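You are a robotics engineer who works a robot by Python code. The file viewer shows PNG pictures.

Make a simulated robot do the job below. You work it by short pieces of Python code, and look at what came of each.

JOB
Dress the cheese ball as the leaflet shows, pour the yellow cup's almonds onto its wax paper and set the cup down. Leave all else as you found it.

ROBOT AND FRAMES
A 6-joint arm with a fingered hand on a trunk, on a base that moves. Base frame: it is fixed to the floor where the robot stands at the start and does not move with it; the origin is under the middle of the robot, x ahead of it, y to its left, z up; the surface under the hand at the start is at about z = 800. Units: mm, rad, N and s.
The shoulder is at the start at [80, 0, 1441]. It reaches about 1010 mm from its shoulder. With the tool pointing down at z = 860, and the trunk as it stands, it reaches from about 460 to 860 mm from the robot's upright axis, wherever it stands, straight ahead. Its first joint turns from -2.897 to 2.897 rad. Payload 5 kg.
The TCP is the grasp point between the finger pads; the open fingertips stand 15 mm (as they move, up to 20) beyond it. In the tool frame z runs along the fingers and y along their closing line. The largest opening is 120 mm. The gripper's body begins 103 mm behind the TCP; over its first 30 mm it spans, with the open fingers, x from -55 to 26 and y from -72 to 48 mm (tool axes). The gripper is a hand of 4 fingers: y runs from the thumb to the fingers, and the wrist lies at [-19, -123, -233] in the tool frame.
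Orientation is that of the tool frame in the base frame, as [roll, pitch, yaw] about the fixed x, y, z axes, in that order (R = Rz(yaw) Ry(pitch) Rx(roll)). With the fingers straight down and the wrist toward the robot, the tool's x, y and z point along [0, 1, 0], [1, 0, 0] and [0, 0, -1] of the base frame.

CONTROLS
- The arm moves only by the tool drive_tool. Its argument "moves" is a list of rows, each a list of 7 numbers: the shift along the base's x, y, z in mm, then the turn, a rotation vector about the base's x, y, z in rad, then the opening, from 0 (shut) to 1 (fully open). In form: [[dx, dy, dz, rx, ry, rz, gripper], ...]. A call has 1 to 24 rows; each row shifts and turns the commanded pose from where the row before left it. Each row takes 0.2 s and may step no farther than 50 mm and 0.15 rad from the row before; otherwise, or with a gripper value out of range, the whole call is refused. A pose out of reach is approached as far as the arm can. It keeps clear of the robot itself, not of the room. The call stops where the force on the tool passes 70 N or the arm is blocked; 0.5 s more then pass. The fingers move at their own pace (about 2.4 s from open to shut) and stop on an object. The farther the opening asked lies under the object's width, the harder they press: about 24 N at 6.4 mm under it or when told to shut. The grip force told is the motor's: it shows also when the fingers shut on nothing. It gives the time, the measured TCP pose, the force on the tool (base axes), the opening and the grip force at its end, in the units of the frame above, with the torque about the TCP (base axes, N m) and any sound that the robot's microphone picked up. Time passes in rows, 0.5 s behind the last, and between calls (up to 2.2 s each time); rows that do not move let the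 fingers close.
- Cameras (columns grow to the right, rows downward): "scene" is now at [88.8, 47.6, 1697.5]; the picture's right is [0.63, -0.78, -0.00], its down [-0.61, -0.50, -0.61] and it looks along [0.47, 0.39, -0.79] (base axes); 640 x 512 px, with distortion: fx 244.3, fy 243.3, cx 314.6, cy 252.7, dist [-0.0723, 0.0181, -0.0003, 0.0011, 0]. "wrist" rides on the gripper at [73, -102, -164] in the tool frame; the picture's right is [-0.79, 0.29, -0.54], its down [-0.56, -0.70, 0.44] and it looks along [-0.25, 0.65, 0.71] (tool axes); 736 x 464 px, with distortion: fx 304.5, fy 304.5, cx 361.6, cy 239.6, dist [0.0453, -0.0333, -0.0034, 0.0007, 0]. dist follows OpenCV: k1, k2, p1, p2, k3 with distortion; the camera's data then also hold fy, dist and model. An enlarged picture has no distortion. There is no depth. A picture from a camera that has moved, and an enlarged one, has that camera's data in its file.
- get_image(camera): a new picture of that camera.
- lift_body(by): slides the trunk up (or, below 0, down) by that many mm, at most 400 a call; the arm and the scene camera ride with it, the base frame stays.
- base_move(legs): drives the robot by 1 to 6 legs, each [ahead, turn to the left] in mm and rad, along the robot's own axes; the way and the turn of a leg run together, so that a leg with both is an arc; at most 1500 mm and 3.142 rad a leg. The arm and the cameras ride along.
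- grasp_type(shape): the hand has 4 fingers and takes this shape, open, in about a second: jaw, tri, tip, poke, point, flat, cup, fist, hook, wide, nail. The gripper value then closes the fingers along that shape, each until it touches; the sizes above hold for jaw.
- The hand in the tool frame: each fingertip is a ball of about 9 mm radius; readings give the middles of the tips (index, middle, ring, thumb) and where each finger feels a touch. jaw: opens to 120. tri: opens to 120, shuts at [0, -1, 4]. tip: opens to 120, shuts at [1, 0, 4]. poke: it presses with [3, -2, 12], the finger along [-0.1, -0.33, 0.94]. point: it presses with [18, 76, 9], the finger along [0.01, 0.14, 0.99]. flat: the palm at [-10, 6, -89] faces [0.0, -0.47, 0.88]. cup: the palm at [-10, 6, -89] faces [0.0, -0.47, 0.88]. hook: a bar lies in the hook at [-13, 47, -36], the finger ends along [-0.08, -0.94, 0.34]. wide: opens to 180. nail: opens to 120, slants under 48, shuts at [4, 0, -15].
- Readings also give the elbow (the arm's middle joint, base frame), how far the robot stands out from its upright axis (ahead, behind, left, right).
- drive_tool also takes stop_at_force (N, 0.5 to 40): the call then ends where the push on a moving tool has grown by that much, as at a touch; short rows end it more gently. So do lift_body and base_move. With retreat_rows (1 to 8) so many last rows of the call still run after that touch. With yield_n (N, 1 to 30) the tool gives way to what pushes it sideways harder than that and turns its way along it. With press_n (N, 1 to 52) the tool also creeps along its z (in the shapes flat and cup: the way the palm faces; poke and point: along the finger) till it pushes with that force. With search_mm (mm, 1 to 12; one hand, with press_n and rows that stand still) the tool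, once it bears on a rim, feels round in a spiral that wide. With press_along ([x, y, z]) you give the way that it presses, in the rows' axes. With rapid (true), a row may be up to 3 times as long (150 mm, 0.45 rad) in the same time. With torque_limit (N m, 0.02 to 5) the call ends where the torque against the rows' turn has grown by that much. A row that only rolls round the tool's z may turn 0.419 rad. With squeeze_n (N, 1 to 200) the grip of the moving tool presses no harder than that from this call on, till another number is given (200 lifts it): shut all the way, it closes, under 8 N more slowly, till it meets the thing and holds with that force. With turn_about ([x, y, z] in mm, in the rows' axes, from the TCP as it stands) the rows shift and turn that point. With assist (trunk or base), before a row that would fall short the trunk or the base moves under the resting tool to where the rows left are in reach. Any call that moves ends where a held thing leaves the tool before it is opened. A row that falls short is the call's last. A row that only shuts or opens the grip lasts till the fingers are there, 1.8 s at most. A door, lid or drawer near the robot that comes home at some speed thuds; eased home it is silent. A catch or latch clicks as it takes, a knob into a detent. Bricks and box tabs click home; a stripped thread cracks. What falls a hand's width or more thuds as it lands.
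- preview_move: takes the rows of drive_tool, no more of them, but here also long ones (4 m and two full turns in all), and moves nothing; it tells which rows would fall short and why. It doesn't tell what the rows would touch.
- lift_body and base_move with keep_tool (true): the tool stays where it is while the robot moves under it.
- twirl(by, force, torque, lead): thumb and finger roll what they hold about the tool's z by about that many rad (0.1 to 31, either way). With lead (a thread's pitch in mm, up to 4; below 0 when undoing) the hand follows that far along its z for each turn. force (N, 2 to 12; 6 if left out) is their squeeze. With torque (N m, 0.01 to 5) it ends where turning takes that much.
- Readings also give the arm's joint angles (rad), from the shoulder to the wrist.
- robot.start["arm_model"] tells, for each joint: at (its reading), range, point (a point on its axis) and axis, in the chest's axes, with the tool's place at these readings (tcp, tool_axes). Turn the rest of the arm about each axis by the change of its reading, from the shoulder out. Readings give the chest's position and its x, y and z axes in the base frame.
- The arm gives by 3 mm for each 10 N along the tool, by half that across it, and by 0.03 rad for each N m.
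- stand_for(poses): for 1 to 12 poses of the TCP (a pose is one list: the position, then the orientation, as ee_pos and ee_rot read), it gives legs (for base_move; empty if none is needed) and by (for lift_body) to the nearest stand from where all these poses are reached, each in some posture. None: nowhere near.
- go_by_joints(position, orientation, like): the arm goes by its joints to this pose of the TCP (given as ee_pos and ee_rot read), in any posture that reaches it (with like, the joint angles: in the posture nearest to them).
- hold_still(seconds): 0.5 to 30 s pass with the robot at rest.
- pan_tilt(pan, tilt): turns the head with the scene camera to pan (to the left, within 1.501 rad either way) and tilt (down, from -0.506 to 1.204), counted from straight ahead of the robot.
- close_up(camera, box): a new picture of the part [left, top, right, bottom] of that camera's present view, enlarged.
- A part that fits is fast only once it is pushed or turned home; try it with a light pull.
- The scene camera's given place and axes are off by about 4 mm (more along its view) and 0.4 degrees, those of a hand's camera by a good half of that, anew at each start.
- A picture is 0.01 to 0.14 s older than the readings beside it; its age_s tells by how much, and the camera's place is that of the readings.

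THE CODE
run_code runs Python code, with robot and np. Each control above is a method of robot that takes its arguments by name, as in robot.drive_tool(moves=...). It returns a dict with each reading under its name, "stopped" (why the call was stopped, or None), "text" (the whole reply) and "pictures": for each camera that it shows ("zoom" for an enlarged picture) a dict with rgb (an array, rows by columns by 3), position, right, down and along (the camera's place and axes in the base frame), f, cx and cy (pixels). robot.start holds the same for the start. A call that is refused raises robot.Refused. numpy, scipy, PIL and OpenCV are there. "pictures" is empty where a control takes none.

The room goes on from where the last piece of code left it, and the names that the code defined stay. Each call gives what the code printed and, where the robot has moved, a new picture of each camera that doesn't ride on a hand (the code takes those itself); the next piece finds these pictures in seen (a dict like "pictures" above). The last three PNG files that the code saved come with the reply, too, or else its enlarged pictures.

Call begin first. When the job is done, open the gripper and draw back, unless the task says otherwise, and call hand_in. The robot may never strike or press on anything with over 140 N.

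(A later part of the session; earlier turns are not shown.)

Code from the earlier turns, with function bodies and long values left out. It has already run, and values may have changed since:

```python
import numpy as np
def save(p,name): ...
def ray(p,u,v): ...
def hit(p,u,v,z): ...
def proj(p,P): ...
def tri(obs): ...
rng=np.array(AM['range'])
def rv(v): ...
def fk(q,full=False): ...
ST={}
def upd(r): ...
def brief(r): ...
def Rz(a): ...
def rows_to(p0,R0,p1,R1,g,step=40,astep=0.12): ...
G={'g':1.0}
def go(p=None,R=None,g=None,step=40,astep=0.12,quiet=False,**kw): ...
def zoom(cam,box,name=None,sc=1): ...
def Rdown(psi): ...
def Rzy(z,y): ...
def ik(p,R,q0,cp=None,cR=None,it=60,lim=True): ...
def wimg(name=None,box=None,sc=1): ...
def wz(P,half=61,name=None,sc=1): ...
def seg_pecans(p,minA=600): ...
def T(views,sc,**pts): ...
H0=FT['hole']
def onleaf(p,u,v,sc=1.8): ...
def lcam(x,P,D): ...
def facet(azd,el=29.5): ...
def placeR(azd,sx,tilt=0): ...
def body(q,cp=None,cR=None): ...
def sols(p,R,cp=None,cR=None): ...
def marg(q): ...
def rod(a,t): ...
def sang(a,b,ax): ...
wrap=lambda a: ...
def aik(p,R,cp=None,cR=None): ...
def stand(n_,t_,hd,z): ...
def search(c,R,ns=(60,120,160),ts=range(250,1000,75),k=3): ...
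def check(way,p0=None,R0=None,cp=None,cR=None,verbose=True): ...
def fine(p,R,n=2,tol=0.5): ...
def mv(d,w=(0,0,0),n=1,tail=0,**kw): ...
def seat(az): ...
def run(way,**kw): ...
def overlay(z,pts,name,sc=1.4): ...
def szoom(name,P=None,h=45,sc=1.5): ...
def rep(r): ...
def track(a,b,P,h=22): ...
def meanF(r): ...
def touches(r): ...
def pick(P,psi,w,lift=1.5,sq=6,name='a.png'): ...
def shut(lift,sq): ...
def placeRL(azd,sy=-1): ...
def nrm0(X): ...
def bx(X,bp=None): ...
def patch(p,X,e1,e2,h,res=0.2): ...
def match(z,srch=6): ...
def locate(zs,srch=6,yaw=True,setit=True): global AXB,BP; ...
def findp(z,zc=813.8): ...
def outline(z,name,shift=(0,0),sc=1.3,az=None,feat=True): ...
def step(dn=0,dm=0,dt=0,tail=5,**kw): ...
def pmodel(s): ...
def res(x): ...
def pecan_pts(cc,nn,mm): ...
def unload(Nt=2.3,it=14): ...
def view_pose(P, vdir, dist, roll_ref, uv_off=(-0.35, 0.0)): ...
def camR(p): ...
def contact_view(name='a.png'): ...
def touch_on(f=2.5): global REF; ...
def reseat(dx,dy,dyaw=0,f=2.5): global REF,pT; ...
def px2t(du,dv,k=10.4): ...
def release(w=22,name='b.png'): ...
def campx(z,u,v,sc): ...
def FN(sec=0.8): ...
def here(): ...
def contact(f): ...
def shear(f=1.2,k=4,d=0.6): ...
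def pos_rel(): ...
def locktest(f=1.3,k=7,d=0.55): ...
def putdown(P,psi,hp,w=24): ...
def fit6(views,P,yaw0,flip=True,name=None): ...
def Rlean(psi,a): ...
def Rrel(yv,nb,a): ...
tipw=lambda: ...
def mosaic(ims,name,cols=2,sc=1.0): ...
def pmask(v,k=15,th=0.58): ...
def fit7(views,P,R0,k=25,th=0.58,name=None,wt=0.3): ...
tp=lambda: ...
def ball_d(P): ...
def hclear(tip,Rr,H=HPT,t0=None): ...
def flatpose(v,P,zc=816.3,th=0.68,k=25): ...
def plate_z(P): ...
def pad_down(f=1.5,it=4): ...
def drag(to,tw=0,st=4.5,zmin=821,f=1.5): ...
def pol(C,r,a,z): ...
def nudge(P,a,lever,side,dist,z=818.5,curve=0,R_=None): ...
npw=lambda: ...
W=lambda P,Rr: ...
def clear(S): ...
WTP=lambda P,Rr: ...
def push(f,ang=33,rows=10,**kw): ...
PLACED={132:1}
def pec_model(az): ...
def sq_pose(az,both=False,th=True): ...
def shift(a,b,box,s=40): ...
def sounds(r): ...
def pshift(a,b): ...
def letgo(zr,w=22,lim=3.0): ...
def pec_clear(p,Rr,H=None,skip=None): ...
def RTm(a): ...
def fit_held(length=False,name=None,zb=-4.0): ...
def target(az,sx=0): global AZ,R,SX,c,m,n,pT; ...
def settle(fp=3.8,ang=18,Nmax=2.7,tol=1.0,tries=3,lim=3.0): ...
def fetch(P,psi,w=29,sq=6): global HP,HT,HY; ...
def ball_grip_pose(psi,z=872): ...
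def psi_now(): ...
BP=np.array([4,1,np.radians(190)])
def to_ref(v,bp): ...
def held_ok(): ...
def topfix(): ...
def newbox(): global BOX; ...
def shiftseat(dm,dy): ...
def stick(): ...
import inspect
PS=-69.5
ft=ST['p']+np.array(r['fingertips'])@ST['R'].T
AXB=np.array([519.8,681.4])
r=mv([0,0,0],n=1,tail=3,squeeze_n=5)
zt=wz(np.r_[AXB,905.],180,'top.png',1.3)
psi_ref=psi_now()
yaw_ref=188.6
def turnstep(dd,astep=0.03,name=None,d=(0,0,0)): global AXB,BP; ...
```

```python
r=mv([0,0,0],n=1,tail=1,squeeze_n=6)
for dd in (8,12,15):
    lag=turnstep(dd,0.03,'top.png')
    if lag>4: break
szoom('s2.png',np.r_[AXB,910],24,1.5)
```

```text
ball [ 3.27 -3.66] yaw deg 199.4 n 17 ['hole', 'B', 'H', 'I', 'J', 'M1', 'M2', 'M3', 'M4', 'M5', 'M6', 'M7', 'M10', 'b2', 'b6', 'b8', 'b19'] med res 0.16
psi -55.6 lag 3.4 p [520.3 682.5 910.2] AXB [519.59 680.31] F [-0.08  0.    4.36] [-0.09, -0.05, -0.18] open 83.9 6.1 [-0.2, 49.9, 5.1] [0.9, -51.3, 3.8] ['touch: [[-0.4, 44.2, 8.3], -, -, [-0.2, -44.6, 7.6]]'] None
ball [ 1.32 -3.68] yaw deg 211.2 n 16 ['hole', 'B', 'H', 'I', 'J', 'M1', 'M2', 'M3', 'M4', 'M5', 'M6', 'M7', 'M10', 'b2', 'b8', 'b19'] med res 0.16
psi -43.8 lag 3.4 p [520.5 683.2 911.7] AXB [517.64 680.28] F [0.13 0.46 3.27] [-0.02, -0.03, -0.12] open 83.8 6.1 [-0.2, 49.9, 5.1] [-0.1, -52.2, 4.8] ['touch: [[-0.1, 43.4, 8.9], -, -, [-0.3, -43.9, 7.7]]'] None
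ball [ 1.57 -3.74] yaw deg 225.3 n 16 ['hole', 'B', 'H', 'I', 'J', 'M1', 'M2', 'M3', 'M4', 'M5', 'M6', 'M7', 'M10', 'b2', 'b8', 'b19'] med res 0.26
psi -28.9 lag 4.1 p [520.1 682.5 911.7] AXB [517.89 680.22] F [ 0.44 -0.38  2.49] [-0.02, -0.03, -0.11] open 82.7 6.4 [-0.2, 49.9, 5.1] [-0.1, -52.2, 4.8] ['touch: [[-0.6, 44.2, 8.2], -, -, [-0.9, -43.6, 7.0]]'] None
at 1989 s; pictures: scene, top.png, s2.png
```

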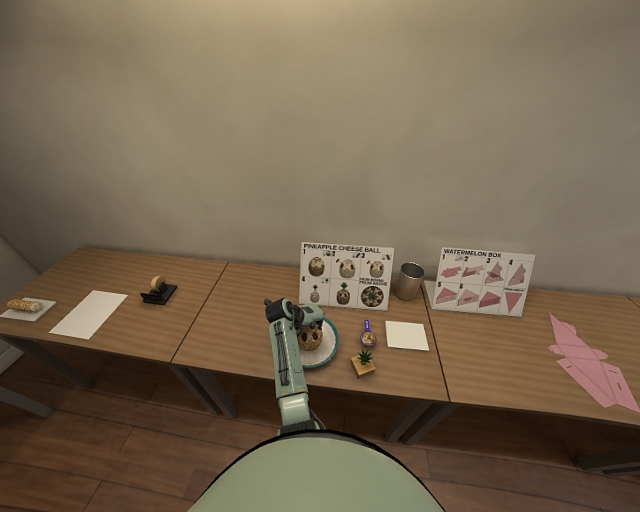

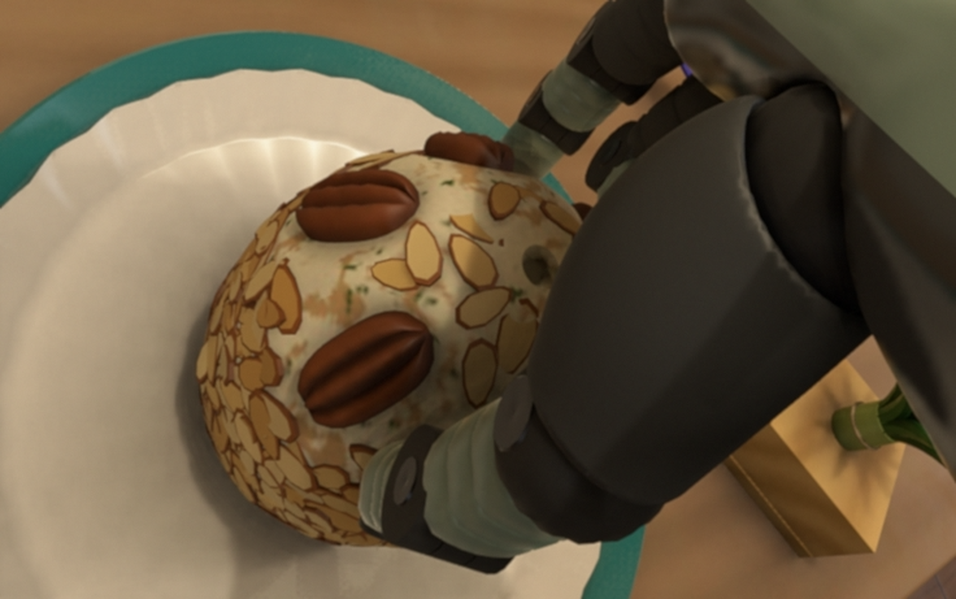

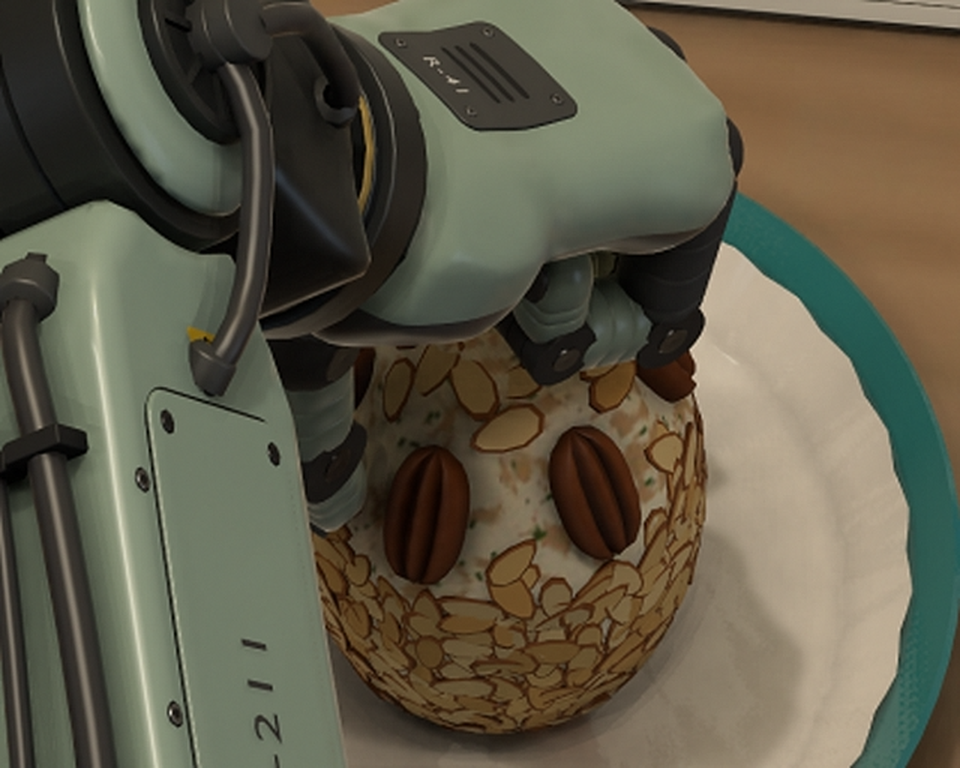

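```python
def tips_in_gap(r=None):
    r=ST['r'] if r is None else r
    ft=ST['p']+np.array(r['fingertips'])@ST['R'].T; out=[]
    for k in (0,3):
        d=ft[k]-np.r_[AXB,0]; a=np.degrees(np.arctan2(d[1],d[0])); off=((a-np.degrees(BP[2])-12)%60)-30
        dm=999
        for az in PLACED:
            c__,R__=pec_model(az)
            for s_ in (-8,-4,0,4,8): dm=min(dm,np.linalg.norm(ft[k]-(c__+R__[:,0]*s_))-9-9)
        out.append((round(float(np.hypot(*d[:2])),1),round(float(off),1),round(float(d[2]),1),round(float(dm),1)))
    return out
print(tips_in_gap())
ft=ST['p']+np.array(ST['r']['fingertips'])@ST['R'].T
z=wz(ft[0],60,'idx.png',1.2)
```

```text
[(50.8, 7.0, 906.7, 3.2), (51.4, 0.5, 906.8, 8.0)]
at 1989 s; pictures: idx.png
```

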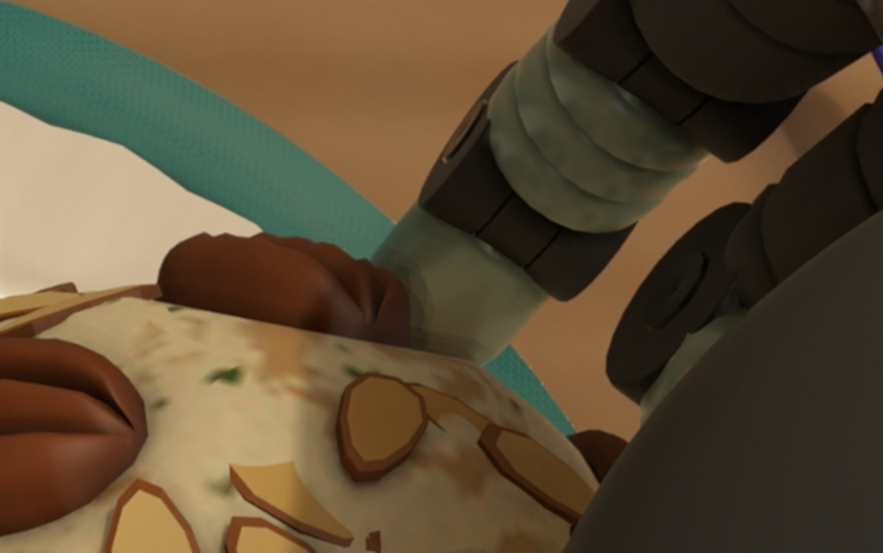

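```python
def letball():
    r=mv([0,0,0],(0,0,-np.radians(1.5)),n=2,tail=1)
    r=mv([0,0,0],n=1,tail=1,squeeze_n=2)
    G['g']=96/120; r=mv([0,0,0],n=1,tail=2,squeeze_n=2)
    z=wz(np.r_[AXB,905.],180); locate([z],srch=7); print('open',r['opening'],touches(r),meanF(r),tips_in_gap())
def regrip(bias=-2.5,zz=909.5,sq=7):
    global psi_ref,yaw_ref
    ps=psi_now(); off=((ps-np.degrees(BP[2])-12)%60)-30; ps=ps-off+bias; Rr=Rdown(np.radians(ps))
    for k in range(2):
        go(np.r_[AXB,zz]+Rr@np.array([-0.3,1.0,0]),Rr,step=2,astep=0.03,quiet=True,stop_at_force=2)
        z=wz(np.r_[AXB,905.],180); locate([z],srch=7); t=tips_in_gap(); print(ST['p'],round(psi_now(),1),t)
        if max(abs(t[0][1]-bias),abs(t[1][1]-bias))<1.8: break
    if max(abs(t[0][1]),abs(t[1][1]))>5.5: print('not centred'); return False
    G['g']=70/120; r=mv([0,0,0],n=1,tail=4,squeeze_n=2); r=mv([0,0,0],n=1,tail=3,squeeze_n=sq)
    z=wz(np.r_[AXB,905.],180,'top.png',1.3); locate([z],srch=7); print(r['opening'],r['grip_force'],touches(r),meanF(r),tips_in_gap())
    psi_ref=psi_now(); yaw_ref=np.degrees(BP[2]); return True
letball(); print(regrip())
```

```text
ball [ 2.2  -3.45] yaw deg 225.0 n 15 ['hole', 'B', 'H', 'I', 'J', 'M1', 'M2', 'M3', 'M4', 'M5', 'M6', 'M10', 'b6', 'b8', 'b19'] med res 0.24
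open 94.0 [] [0.01 0.17 0.76] [(58.1, 6.1, 905.1, 8.6), (57.9, 0.7, 906.8, 12.3)]
ball [ 2.91 -2.75] yaw deg 225.0 n 17 ['hole', 'B', 'H', 'I', 'J', 'M1', 'M2', 'M3', 'M4', 'M5', 'M6', 'M7', 'M10', 'b2', 'b6', 'b8', 'b19'] med res 0.21
[517.2 679.5 909.6] -35.8 [(56.6, -5.3, 904.1, 7.7), (58.3, -0.0, 906.8, 13.1)]
ball [ 2.27 -3.64] yaw deg 225.2 n 16 ['hole', 'B', 'H', 'I', 'J', 'M1', 'M2', 'M3', 'M4', 'M5', 'M6', 'M7', 'M10', 'b2', 'b8', 'b19'] med res 0.16
[520.6 679.6 907.9] -35.5 [(59.2, -2.1, 902.3, 11.6), (55.6, -3.0, 905.2, 8.8)]
ball [ 2.83 -3.58] yaw deg 225.2 n 16 ['hole', 'B', 'H', 'I', 'J', 'M1', 'M2', 'M3', 'M4', 'M5', 'M6', 'M7', 'M10', 'b2', 'b8', 'b19'] med res 0.12
83.8 6.9 ['touch: [[-0.5, 44.4, 6.9], -, -, [-0.8, -46.1, 7.2]]'] [-1.67  1.36  1.26] [(50.2, -1.8, 904.1, 6.1), (52.1, -4.1, 905.3, 5.8)]
True
at 1997 s; pictures: scene, top.png
```

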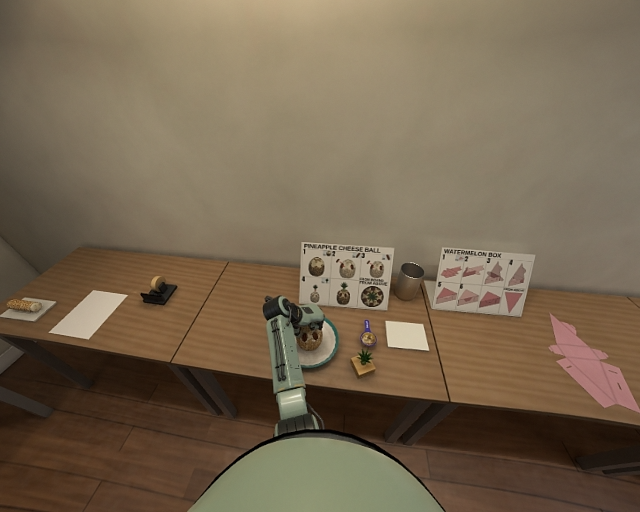

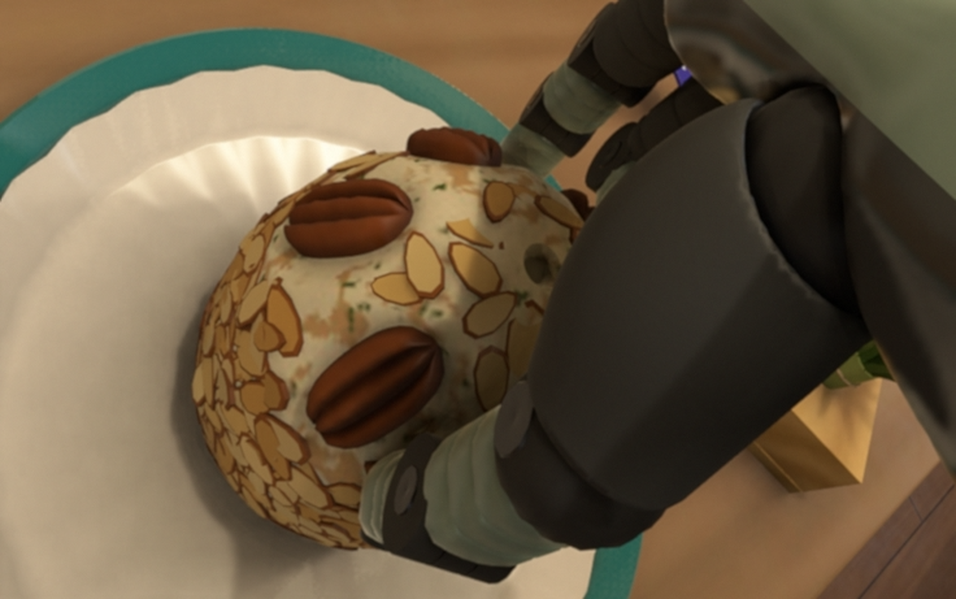

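```python
def turn_on(goal=362,maxn=4):
    for k in range(maxn):
        rest=goal-np.degrees(BP[2])
        if rest<2: return 'done'
        dd=min(rest,10 if k==0 else 18)
        lag=turnstep(dd,0.04,'top.png'); t=tips_in_gap(); print('   ',t)
        if min(t[0][3],t[1][3])<4 or ST['r']['stopped']: return 'regrip'
    return 'more'
print(turn_on())
```

```text
ball [ 5.62 -4.31] yaw deg 234.0 n 16 ['hole', 'B', 'H', 'I', 'J', 'M1', 'M2', 'M3', 'M4', 'M5', 'M6', 'M7', 'M10', 'b2', 'b8', 'b19'] med res 0.16
psi -25.8 lag 1.2 p [521.6 680.1 909.6] AXB [521.94 679.65] F [ 0.29 -0.48  1.19] [-0.03, -0.02, -0.08] open 82.3 7.0 [-1.0, 50.0, 5.8] [-0.5, -50.2, 2.9] ['touch: [[-0.5, 45.4, 6.7], -, -, [-1.6, -44.3, 6.0]]'] None
    [(49.5, -2.7, 903.7, 5.0), (50.7, -1.5, 906.8, 6.9)]
ball [ 5.11 -2.87] yaw deg 251.9 n 16 ['hole', 'B', 'H', 'I', 'J', 'M1', 'M2', 'M3', 'M4', 'M5', 'M6', 'M7', 'M10', 'b2', 'b8', 'b19'] med res 0.21
psi -7.8 lag 1.3 p [521.7 679.8 909.5] AXB [521.43 681.09] F [0.12 0.06 2.72] [-0.04, -0.07, -0.14] open 83.1 7.2 [0.2, 50.3, 4.4] [-0.5, -50.2, 2.9] ['touch: [[1.3, 44.7, 7.6], -, -, [0.5, -44.3, 5.5]]'] None
    [(50.7, -2.9, 905.0, 5.7), (49.8, 0.3, 906.7, 7.1)]
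ball [ 4.9 -4.8] yaw deg 270.2 n 14 ['hole', 'B', 'H', 'I', 'J', 'M1', 'M2', 'M3', 'M4', 'M5', 'M6', 'M7', 'M10', 'b2'] med res 0.14
psi 10.2 lag 0.9 p [522.1 679.6 909.6] AXB [521.22 679.16] F [-0.24  0.04  3.11] [0.03, 0.01, -0.2] open 83.1 6.9 [0.2, 50.3, 4.4] [0.0, -52.6, 3.0] ['touch: [[1.2, 45.1, 8.7], -, -, [-1.6, -43.6, 6.3]]'] None
    [(51.3, -1.6, 905.3, 7.0), (51.6, -2.4, 906.5, 6.8)]
ball [ 4.05 -4.03] yaw deg 288.3 n 14 ['hole', 'B', 'H', 'I', 'J', 'M1', 'M2', 'M3', 'M4', 'M5', 'M6', 'M7', 'M10', 'b2'] med res 0.15
psi 28.2 lag 0.9 p [521.6 679.4 909.7] AXB [520.37 679.94] F [ 0.18 -0.56  2.55] [-0.02, -0.03, -0.15] open 83.1 6.9 [0.2, 50.3, 4.4] [0.0, -52.6, 3.0] ['touch: [[1.1, 45.3, 8.0], -, -, [-0.3, -44.2, 6.2]]'] None
    [(51.1, -3.0, 905.4, 5.9), (51.8, -0.9, 906.6, 7.9)]
more
at 2004 s; pictures: scene, top.png
```

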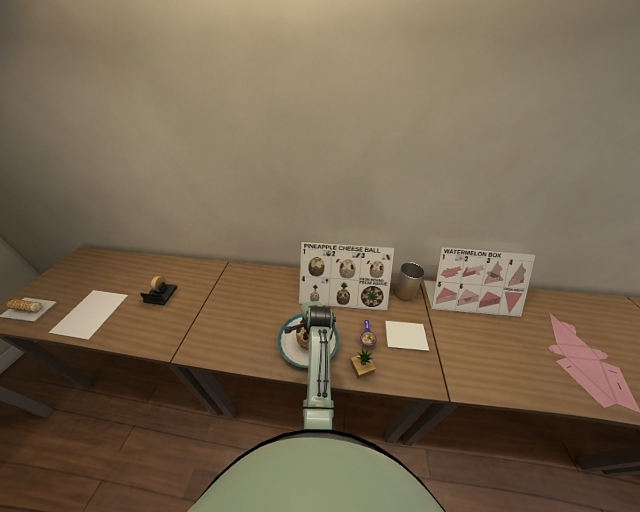

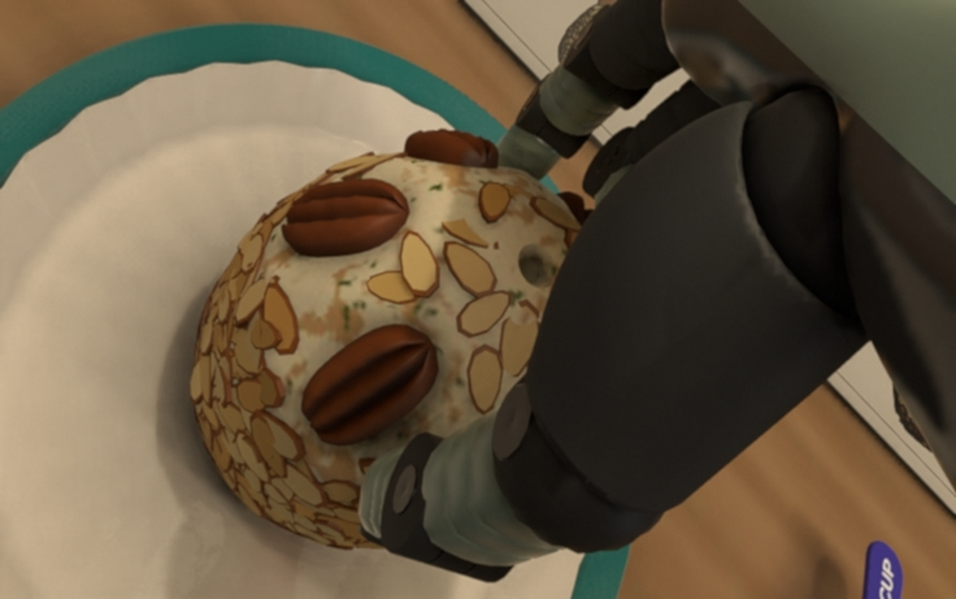

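```python
for k in range(4):
    rest=360-np.degrees(BP[2])
    if rest<1.5: break
    lag=turnstep(min(rest,18),0.04,'top.png',d=(-0.6,1.1,0)); t=tips_in_gap(); print('   ',t,ST['q'])
    if min(t[0][3],t[1][3])<4 or ST['r']['stopped']: break
szoom('s2.png',np.r_[AXB,910],24,1.5)
```

```text
ball [ 3.93 -3.65] yaw deg 305.6 n 13 ['hole', 'B', 'H', 'I', 'M1', 'M2', 'M3', 'M4', 'M5', 'M6', 'M7', 'M10', 'b2'] med res 0.13
psi 45.9 lag 1.3 p [520.8 680.6 910. ] AXB [520.25 680.32] F [ 0.23 -0.04  2.82] [0.03, -0.04, -0.14] open 83.1 7.1 [0.2, 50.3, 4.4] [0.0, -52.6, 3.0] ['touch: [[1.4, 45.2, 8.1], -, -, [-1.2, -44.1, 5.0]]'] None
    [(50.9, -1.7, 905.8, 6.7), (52.0, -1.4, 906.8, 7.7)] [-0.01  0.24  0.    1.59  0.33 -1.28 -0.56]
ball [ 3.48 -0.47] yaw deg 323.4 n 14 ['hole', 'B', 'H', 'I', 'M1', 'M2', 'M3', 'M4', 'M5', 'M6', 'M7', 'M10', 'b2', 'b19'] med res 0.15
psi 64.2 lag 1.8 p [520.7 680.8 910.1] AXB [519.8  683.49] F [ 0.47 -0.15  3.09] [-0.07, 0.04, -0.16] open 80.9 7.2 [0.2, 50.3, 4.4] [1.3, -50.7, 2.9] ['touch: [[1.2, 44.9, 7.1], -, -, [-0.4, -44.0, 6.6]]'] None
    [(48.3, -3.4, 905.8, 4.0), (52.7, -0.5, 907.1, 8.9)] [ 0.04  0.32  0.    1.48  0.5  -1.39 -0.91]
ball [ 2.23 -0.89] yaw deg 341.6 n 16 ['hole', 'B', 'H', 'I', 'J', 'M1', 'M2', 'M3', 'M4', 'M5', 'M6', 'M7', 'M10', 'b2', 'b8', 'b19'] med res 0.13
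psi 82.0 lag 1.4 p [519.5 681.6 910.7] AXB [518.54 683.07] F [-0.75  0.38  2.8 ] [-0.04, 0.02, -0.14] open 80.4 6.6 [0.2, 50.3, 4.4] [0.3, -50.9, 2.8] ['touch: [[2.1, 44.8, 7.2], -, -, [-1.6, -43.1, 5.2]]'] None
    [(49.0, -2.7, 906.4, 4.9), (52.2, -0.6, 907.8, 8.6)] [ 0.06  0.41  0.    1.34  0.61 -1.52 -1.21]
ball [3.46 0.39] yaw deg 359.1 n 16 ['hole', 'B', 'H', 'I', 'J', 'M1', 'M2', 'M3', 'M4', 'M5', 'M6', 'M7', 'M10', 'b2', 'b8', 'b19'] med res 0.13
psi 100.0 lag 1.9 p [519.2 683.2 910.4] AXB [519.78 684.36] F [-0.05 -0.07  3.52] [-0.03, -0.01, -0.17] open 80.4 6.8 [0.2, 50.3, 4.4] [0.3, -50.9, 2.8] ['touch: [[0.0, 45.6, 6.9], -, -, [-1.0, -44.5, 6.3]]'] None
    [(49.3, 0.0, 905.9, 6.9), (52.0, -2.2, 907.7, 7.3)] [ 0.06  0.52  0.    1.17  0.65 -1.65 -1.5 ]
at 2013 s; pictures: scene, top.png, s2.png
```

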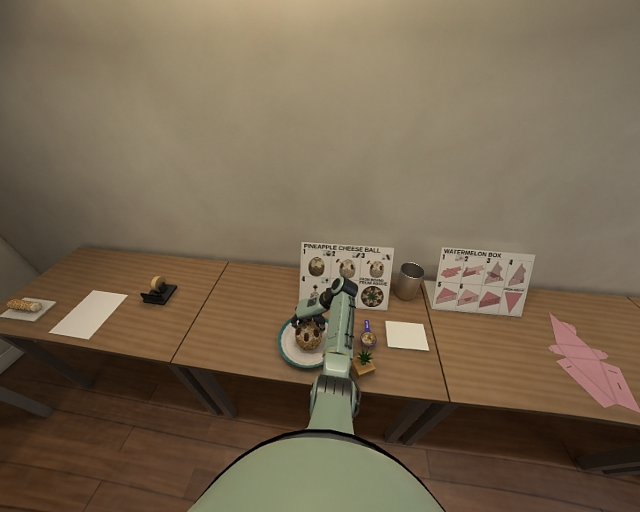

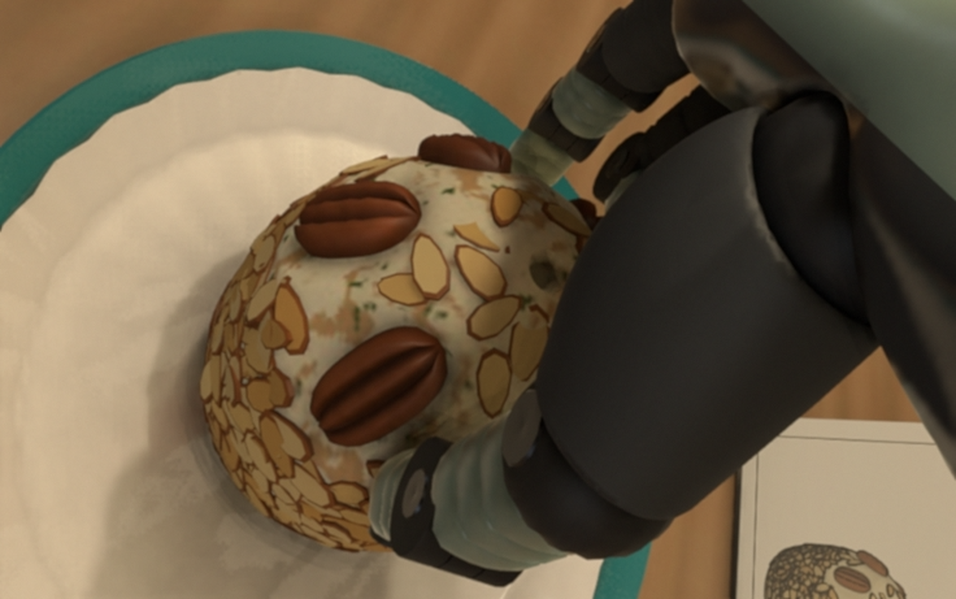

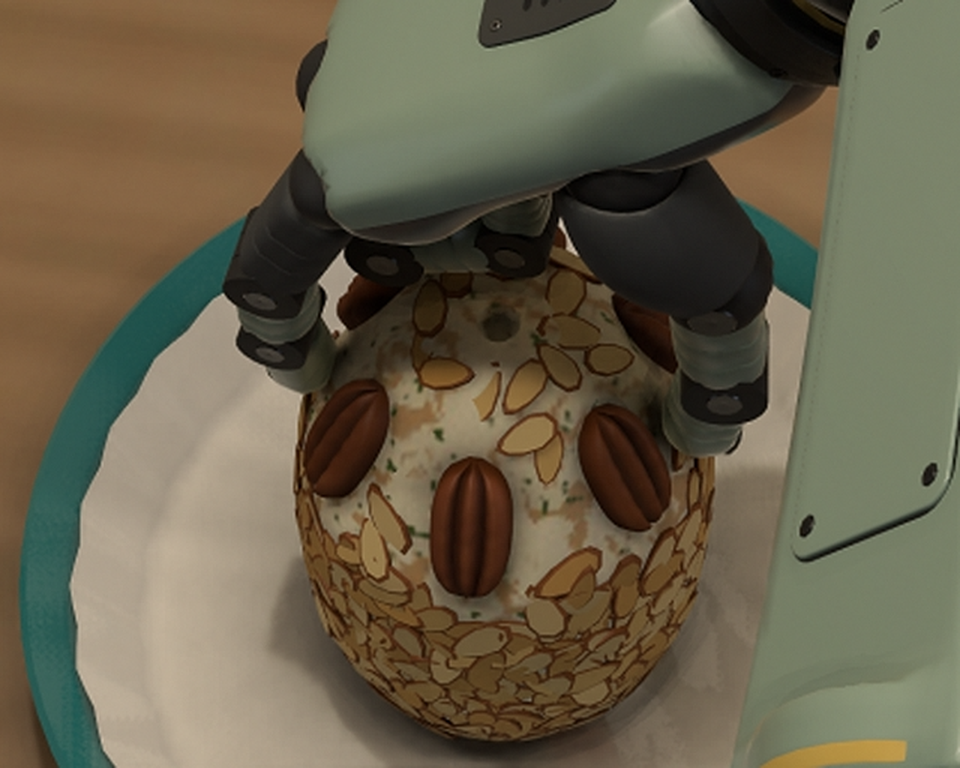

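```python
letball()
G['g']=110/120; r=mv([0,0,0],n=1,tail=1)
r=mv([0,0,60],n=6); print(touches(r),ST['p'])
BP[2]-=2*np.pi
way=[(np.r_[AXB,1010.],Rdown(np.radians(70))),(np.array([470,650,1040.]),Rdown(0.2))]
if check(way): print(run(way,step=25,astep=0.1))
zt=wz(np.r_[AXB,900.],105,'top.png',1.3); print(locate([zt],srch=7)); zhole0=zt
```

```text
ball [ 1.41 -1.49] yaw deg 359.2 n 16 ['hole', 'B', 'H', 'I', 'J', 'M1', 'M2', 'M3', 'M4', 'M5', 'M6', 'M7', 'M10', 'b2', 'b8', 'b19'] med res 0.14
open 93.4 [] [-0.04 -0.19  0.92] [(59.1, -3.7, 902.0, 10.4), (56.8, -1.4, 903.6, 10.5)]
[] [518.4 683.3 969.4]
  seg [ 517.73  682.48 1010.  ] marg 0.23 jump 0.03 {'leaf': 235, 'ball': 61, 'crown': 169, 'tin': 417, 'table': 186, 'cup': 223} [ 0.05  0.4   0.    1.65  0.54 -1.67 -0.86]
  seg [ 470.  650. 1040.] marg 0.34 jump 0.07 {'leaf': 242, 'ball': 99, 'crown': 191, 'tin': 482, 'table': 227, 'cup': 260} [-0.14  0.17  0.    2.1  -0.11 -1.64  0.14]
True
ball [4.44 0.23] yaw deg -1.0 n 29 ['hole', 'B', 'G', 'H', 'I', 'J', 'M1', 'M2', 'M3', 'M4', 'M5', 'M6', 'M7', 'M9', 'M10', 'M12', 'M14', 'b0', 'b2', 'b3', 'b4', 'b6', 'b7', 'b8', 'b10', 'b13', 'b18', 'b19', 'b22'] med res 0.08
[ 4.44  0.23 -0.02]
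at 2023 s; pictures: scene, top.png
```

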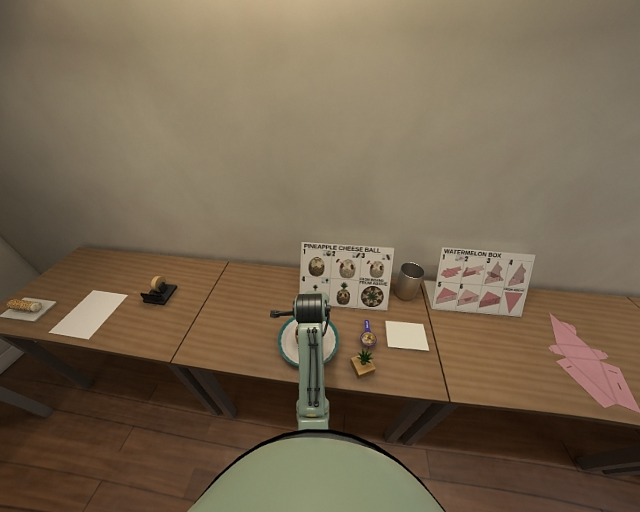

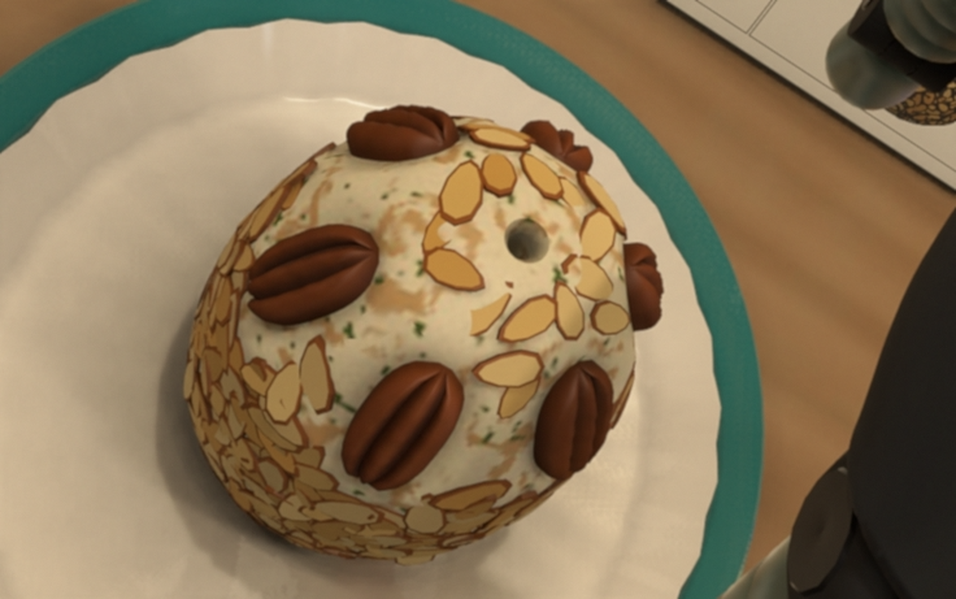

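```python
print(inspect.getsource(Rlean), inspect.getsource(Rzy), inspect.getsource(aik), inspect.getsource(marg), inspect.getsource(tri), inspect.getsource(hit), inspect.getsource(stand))
CR=np.array([485,446,865.])
szoom('s.png',CR,22,1.5)
for az,el,ps in [(165,35,0.0),(200,35,0.6),(130,35,-0.5),(165,20,0.0),(240,35,1.2)]:
    v=np.array([np.cos(np.radians(az))*np.cos(np.radians(el)),np.sin(np.radians(az))*np.cos(np.radians(el)),np.sin(np.radians(el))])
    p_,R_=view_pose(CR,v,300,Rdown(ps)); s=aik(p_,R_)
    print(az,el,p_,R_[:,2], None if not s else (round(marg(s[0]),2),s[0],clear(body(s[0]))))
```

```text
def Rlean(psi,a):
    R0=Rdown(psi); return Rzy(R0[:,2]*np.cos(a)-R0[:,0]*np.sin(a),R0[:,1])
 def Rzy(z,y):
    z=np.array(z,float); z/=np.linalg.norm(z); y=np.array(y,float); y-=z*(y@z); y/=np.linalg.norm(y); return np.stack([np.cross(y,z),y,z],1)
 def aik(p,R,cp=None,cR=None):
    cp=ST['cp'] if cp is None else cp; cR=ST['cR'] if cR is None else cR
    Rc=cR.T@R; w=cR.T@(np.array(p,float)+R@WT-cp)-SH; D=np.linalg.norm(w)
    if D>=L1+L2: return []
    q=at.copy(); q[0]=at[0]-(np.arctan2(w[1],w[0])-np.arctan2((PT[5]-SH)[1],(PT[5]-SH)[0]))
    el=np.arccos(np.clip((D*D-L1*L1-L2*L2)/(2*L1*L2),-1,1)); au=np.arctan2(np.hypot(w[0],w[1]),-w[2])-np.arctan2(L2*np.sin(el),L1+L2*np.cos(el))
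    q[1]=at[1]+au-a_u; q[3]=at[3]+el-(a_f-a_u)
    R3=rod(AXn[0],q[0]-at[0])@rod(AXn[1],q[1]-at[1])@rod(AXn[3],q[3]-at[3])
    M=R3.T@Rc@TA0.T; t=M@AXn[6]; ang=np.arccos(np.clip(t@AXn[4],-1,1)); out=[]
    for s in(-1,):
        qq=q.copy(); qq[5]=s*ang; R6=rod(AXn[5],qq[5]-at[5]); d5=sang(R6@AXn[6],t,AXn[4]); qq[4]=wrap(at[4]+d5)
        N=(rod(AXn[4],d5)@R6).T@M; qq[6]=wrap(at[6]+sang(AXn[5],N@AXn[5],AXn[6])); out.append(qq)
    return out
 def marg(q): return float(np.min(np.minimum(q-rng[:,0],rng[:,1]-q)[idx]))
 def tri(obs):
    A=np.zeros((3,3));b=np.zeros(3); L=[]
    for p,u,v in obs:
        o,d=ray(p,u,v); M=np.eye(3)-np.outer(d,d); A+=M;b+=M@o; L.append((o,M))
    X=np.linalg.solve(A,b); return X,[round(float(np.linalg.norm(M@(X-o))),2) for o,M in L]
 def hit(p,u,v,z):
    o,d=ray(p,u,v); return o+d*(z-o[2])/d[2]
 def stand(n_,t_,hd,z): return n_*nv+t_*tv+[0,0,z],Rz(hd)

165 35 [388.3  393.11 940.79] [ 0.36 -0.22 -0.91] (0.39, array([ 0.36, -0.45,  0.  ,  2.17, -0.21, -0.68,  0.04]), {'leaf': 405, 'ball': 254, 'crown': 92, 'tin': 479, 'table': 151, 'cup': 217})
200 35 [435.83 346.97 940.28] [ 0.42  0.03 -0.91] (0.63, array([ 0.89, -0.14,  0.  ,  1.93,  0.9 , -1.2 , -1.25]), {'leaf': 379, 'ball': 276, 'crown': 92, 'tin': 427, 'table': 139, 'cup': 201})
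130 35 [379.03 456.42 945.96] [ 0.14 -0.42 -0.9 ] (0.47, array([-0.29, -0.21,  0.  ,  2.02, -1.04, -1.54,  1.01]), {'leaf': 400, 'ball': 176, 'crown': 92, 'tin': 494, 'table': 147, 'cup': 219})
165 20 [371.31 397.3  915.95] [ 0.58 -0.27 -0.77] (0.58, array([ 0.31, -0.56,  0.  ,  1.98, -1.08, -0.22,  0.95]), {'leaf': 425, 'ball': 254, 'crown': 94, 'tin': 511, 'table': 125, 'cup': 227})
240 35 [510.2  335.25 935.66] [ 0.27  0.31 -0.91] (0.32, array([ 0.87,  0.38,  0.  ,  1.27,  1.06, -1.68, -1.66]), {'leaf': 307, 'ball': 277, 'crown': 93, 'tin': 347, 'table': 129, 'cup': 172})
at 2023 s; pictures: s.png
```

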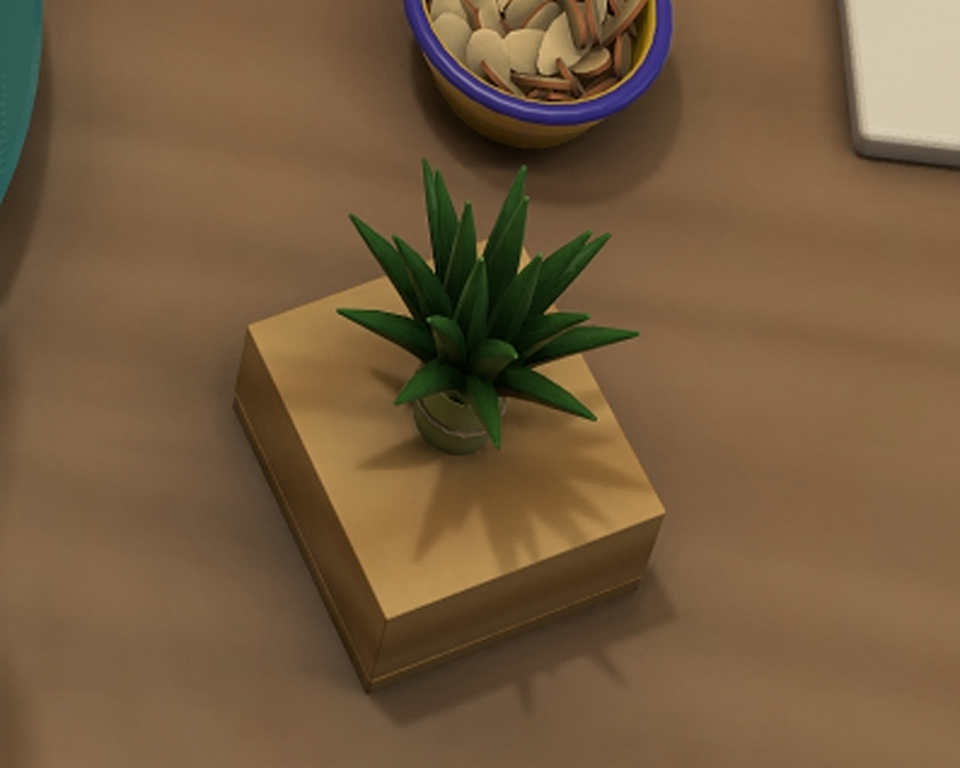

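```python
def vdir(az,el): return np.array([np.cos(np.radians(az))*np.cos(np.radians(el)),np.sin(np.radians(az))*np.cos(np.radians(el)),np.sin(np.radians(el))])
pA,RA=view_pose(CR,vdir(125,28),290,Rdown(-0.55)); pB,RB=view_pose(CR,vdir(225,25),290,Rdown(1.0))
way=[(np.array([430,520,1030.]),Rdown(-0.2)),(pA,RA)]
ok=check(way)
if ok:
    print(run(way)); zA=wz(CR,110,'a.png',1.4)
    way=[(np.array([420,420,1010.]),Rdown(0.2)),(pB+[0,0,60],RB),(pB,RB)]
    if check(way):
        print(run(way)); zB=wz(CR,110,'b.png',1.4)
```

```text
seg [ 430.  520. 1030.] marg 0.29 jump 0.02 {'leaf': 306, 'ball': 143, 'crown': 147, 'tin': 466, 'table': 246, 'cup': 249} [ 0.04  0.    0.    2.28 -0.24 -1.67  0.3 ]
  seg [380.59 465.8  932.25] marg 0.29 jump 0.07 {'leaf': 364, 'ball': 143, 'crown': 84, 'tin': 466, 'table': 125, 'cup': 213} [-0.38 -0.16  0.    1.85 -1.19 -1.62  1.17]
True
  seg [ 420.  420. 1010.] marg 0.28 jump 0.13 {'leaf': 379, 'ball': 141, 'crown': 84, 'tin': 439, 'table': 124, 'cup': 212} [ 0.51 -0.02  0.    2.24  0.27 -1.62 -0.37]
  seg [479.81 332.18 978.23] marg 0.33 jump 0.08 {'leaf': 368, 'ball': 245, 'crown': 124, 'tin': 400, 'table': 161, 'cup': 225} [ 0.97  0.17  0.    1.58  1.23 -1.57 -1.53]
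  seg [479.81 332.18 918.23] marg 0.44 jump 0.01 {'leaf': 339, 'ball': 286, 'crown': 86, 'tin': 384, 'table': 101, 'cup': 180} [ 0.97  0.17  0.    1.4   1.23 -1.51 -1.7 ]
True
at 2032 s; pictures: scene, a.png, b.png
```

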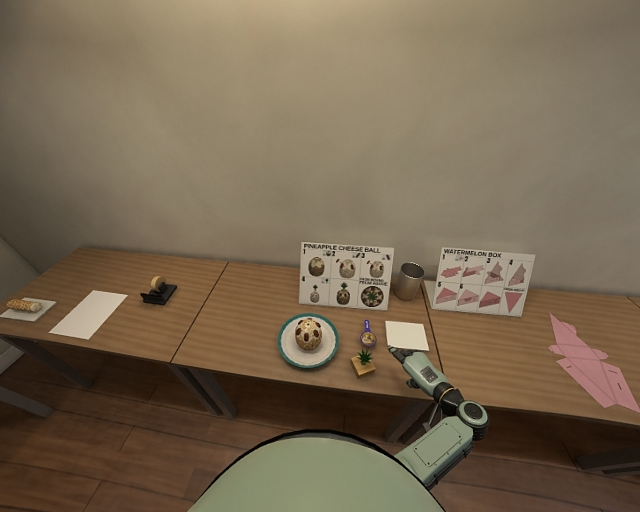

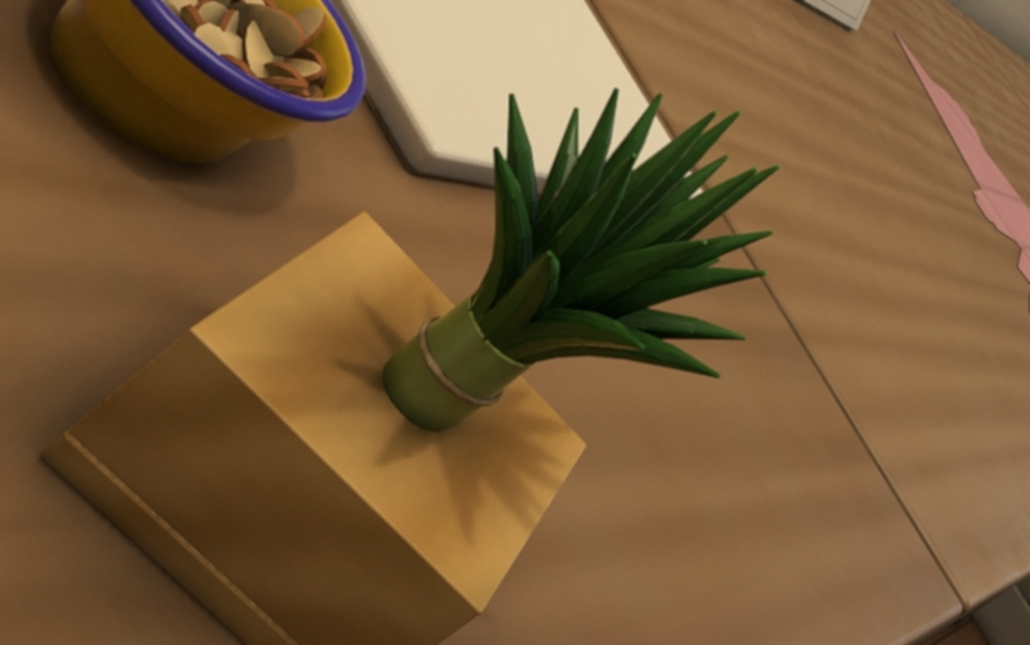

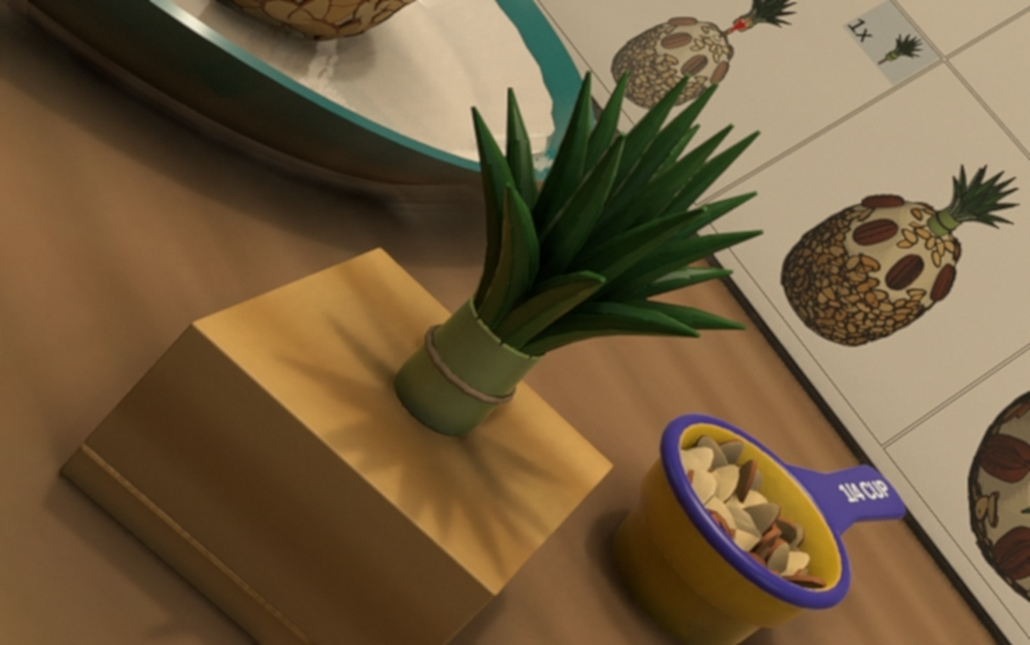

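```python
def t2(a,b,s=1.4): return tri([(zA,a[0]/s,a[1]/s),(zB,b[0]/s,b[1]/s)])
cs=[t2((481,613),(193,324)),t2((191,330),(381,249)),t2((365,211),(613,466)),t2((586,445),(495,595))]
for c in cs: print(c)
BLK=np.array([c[0] for c in cs]); print('centre',BLK.mean(0),[np.linalg.norm(BLK[i]-BLK[i-1]).round(1) for i in range(4)])
print('twine',t2((463,358),(471.5,362.5)),'top',t2((499.5,332),(507.5,325.5)))
tw=t2((463,358),(471.5,362.5))[0]
def onplane(z,u,v,P,s=1.4):
    o,d=ray(z,u/s,v/s); n=(P-o); n[2]=0; n/=np.linalg.norm(n); X=o+d*((P-o)@n)/(d@n); return round(float((X-P)@np.cross(n,[0,0,1])),1),round(float(X[2]),1)
for nm,z,pts in (('A',zA,[(384,372),(447,429),(425,320),(501,396),(471,298),(528,366),(719,376),(512,95),(497,149),(777,167),(738,112),(600,362),(492,260)]),('B',zB,[(396,380),(468,433),(430,328),(513,397),(472,297),(543,354),(474,108),(743,327),(760,132),(717,86),(487,240),(620,335)])):
    print(nm,[onplane(z,*p,tw) for p in pts])
```

```text
(array([436.89, 450.88, 840.61]), [0.69, 0.69])
(array([489.97, 493.98, 840.46]), [0.69, 0.69])
(array([533.03, 441.09, 840.74]), [0.54, 0.54])
(array([480.01, 397.99, 840.79]), [0.69, 0.69])
centre [484.97 445.99 840.65] [np.float64(68.2), np.float64(68.4), np.float64(68.2), np.float64(68.3)]
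twine (array([485.12, 446.27, 853.08]), [0.33, 0.33]) top (array([484.87, 446.5 , 863.32]), [0.94, 0.94])
A [(-7.0, 838.0), (9.1, 840.0), (-9.9, 852.0), (10.3, 853.5), (-7.8, 862.4), (8.9, 862.0), (32.4, 891.0), (-31.7, 895.2), (-26.0, 886.1), (7.6, 926.1), (-4.5, 926.8), (16.6, 874.0), (-10.9, 870.8)]
B [(-7.7, 840.2), (9.2, 841.4), (-9.9, 853.3), (10.4, 853.5), (-8.3, 863.8), (8.7, 864.6), (-31.3, 892.4), (32.0, 896.3), (8.2, 926.7), (-3.1, 927.3), (-13.5, 874.6), (16.5, 878.1)]
at 2032 s; pictures: none, as the robot has not moved
```

```python
CRA=np.array([485.0,446.2]); TIP=np.array([0,0,5.])
def crown_R(h,pitch): return Rlean(np.radians(h-90),-np.radians(90-pitch))
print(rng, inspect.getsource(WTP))
for cz in (1478,1400,1330,1260):
    cp=ST['cp'].copy(); cp[2]=cz
    for pitch in (40,):
        for h in (10,39,70,100):
            Rr=crown_R(h,pitch); out=[]
            for P in (np.r_[CRA,853],np.r_[CRA,1000],np.r_[AXB,1000],np.r_[AXB,945]):
                s=aik(P-Rr@TIP,Rr,cp)
                out.append(None if not s else (round(marg(s[0]),2),s[0][[1,4,5,6]].round(2).tolist()))
            print(cz,pitch,h,out)
```

```text
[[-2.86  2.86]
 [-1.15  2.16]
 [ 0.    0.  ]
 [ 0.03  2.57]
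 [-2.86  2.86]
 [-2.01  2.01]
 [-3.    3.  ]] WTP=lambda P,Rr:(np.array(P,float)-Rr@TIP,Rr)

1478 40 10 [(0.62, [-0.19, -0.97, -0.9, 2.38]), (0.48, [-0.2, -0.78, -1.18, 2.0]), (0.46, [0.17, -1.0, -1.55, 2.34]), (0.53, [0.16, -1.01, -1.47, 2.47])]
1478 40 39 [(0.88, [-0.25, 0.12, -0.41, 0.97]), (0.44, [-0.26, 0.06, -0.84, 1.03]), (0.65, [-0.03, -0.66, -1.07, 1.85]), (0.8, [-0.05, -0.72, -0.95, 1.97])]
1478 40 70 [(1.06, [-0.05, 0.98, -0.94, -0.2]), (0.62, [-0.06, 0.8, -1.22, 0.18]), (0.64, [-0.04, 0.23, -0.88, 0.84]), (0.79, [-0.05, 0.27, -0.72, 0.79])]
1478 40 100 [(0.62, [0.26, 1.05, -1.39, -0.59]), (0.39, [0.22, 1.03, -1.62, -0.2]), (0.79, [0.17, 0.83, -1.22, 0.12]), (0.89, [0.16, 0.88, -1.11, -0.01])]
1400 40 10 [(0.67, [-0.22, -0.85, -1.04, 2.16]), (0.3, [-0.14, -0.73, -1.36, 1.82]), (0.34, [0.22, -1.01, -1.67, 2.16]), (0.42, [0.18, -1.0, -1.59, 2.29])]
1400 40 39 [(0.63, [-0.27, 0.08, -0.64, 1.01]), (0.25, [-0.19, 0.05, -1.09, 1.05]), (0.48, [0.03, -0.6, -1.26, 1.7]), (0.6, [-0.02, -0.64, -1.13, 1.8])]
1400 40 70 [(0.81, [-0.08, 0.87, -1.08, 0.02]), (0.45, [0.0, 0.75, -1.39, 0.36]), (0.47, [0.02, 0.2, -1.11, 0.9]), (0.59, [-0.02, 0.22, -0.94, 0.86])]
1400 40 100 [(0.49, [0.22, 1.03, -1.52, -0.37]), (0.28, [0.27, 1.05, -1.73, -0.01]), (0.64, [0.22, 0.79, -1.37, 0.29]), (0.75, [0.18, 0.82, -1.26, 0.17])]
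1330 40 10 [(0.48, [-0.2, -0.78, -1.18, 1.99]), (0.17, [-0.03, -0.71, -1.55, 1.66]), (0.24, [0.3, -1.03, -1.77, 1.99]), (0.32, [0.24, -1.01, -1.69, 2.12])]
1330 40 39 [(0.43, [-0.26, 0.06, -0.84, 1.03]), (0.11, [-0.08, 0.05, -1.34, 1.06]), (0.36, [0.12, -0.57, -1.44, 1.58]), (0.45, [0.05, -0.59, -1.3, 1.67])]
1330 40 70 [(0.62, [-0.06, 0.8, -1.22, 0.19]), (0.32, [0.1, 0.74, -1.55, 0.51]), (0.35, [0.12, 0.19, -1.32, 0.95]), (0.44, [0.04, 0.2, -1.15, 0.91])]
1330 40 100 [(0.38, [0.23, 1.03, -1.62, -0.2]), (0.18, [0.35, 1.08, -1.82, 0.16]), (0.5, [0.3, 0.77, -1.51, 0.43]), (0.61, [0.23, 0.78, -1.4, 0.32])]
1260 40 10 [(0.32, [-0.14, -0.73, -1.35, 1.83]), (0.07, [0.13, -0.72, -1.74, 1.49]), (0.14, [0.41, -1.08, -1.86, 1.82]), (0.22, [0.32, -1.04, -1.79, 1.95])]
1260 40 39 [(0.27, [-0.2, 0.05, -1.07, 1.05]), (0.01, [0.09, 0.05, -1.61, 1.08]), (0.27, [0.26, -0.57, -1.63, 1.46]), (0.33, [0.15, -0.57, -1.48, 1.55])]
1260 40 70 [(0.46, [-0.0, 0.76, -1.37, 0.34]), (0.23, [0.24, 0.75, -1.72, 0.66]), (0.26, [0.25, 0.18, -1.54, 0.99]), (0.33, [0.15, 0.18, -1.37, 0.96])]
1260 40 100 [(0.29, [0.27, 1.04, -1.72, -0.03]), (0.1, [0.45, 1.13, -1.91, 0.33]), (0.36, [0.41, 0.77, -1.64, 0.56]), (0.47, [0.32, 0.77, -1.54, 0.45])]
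at 2032 s; pictures: none, as the robot has not moved
```

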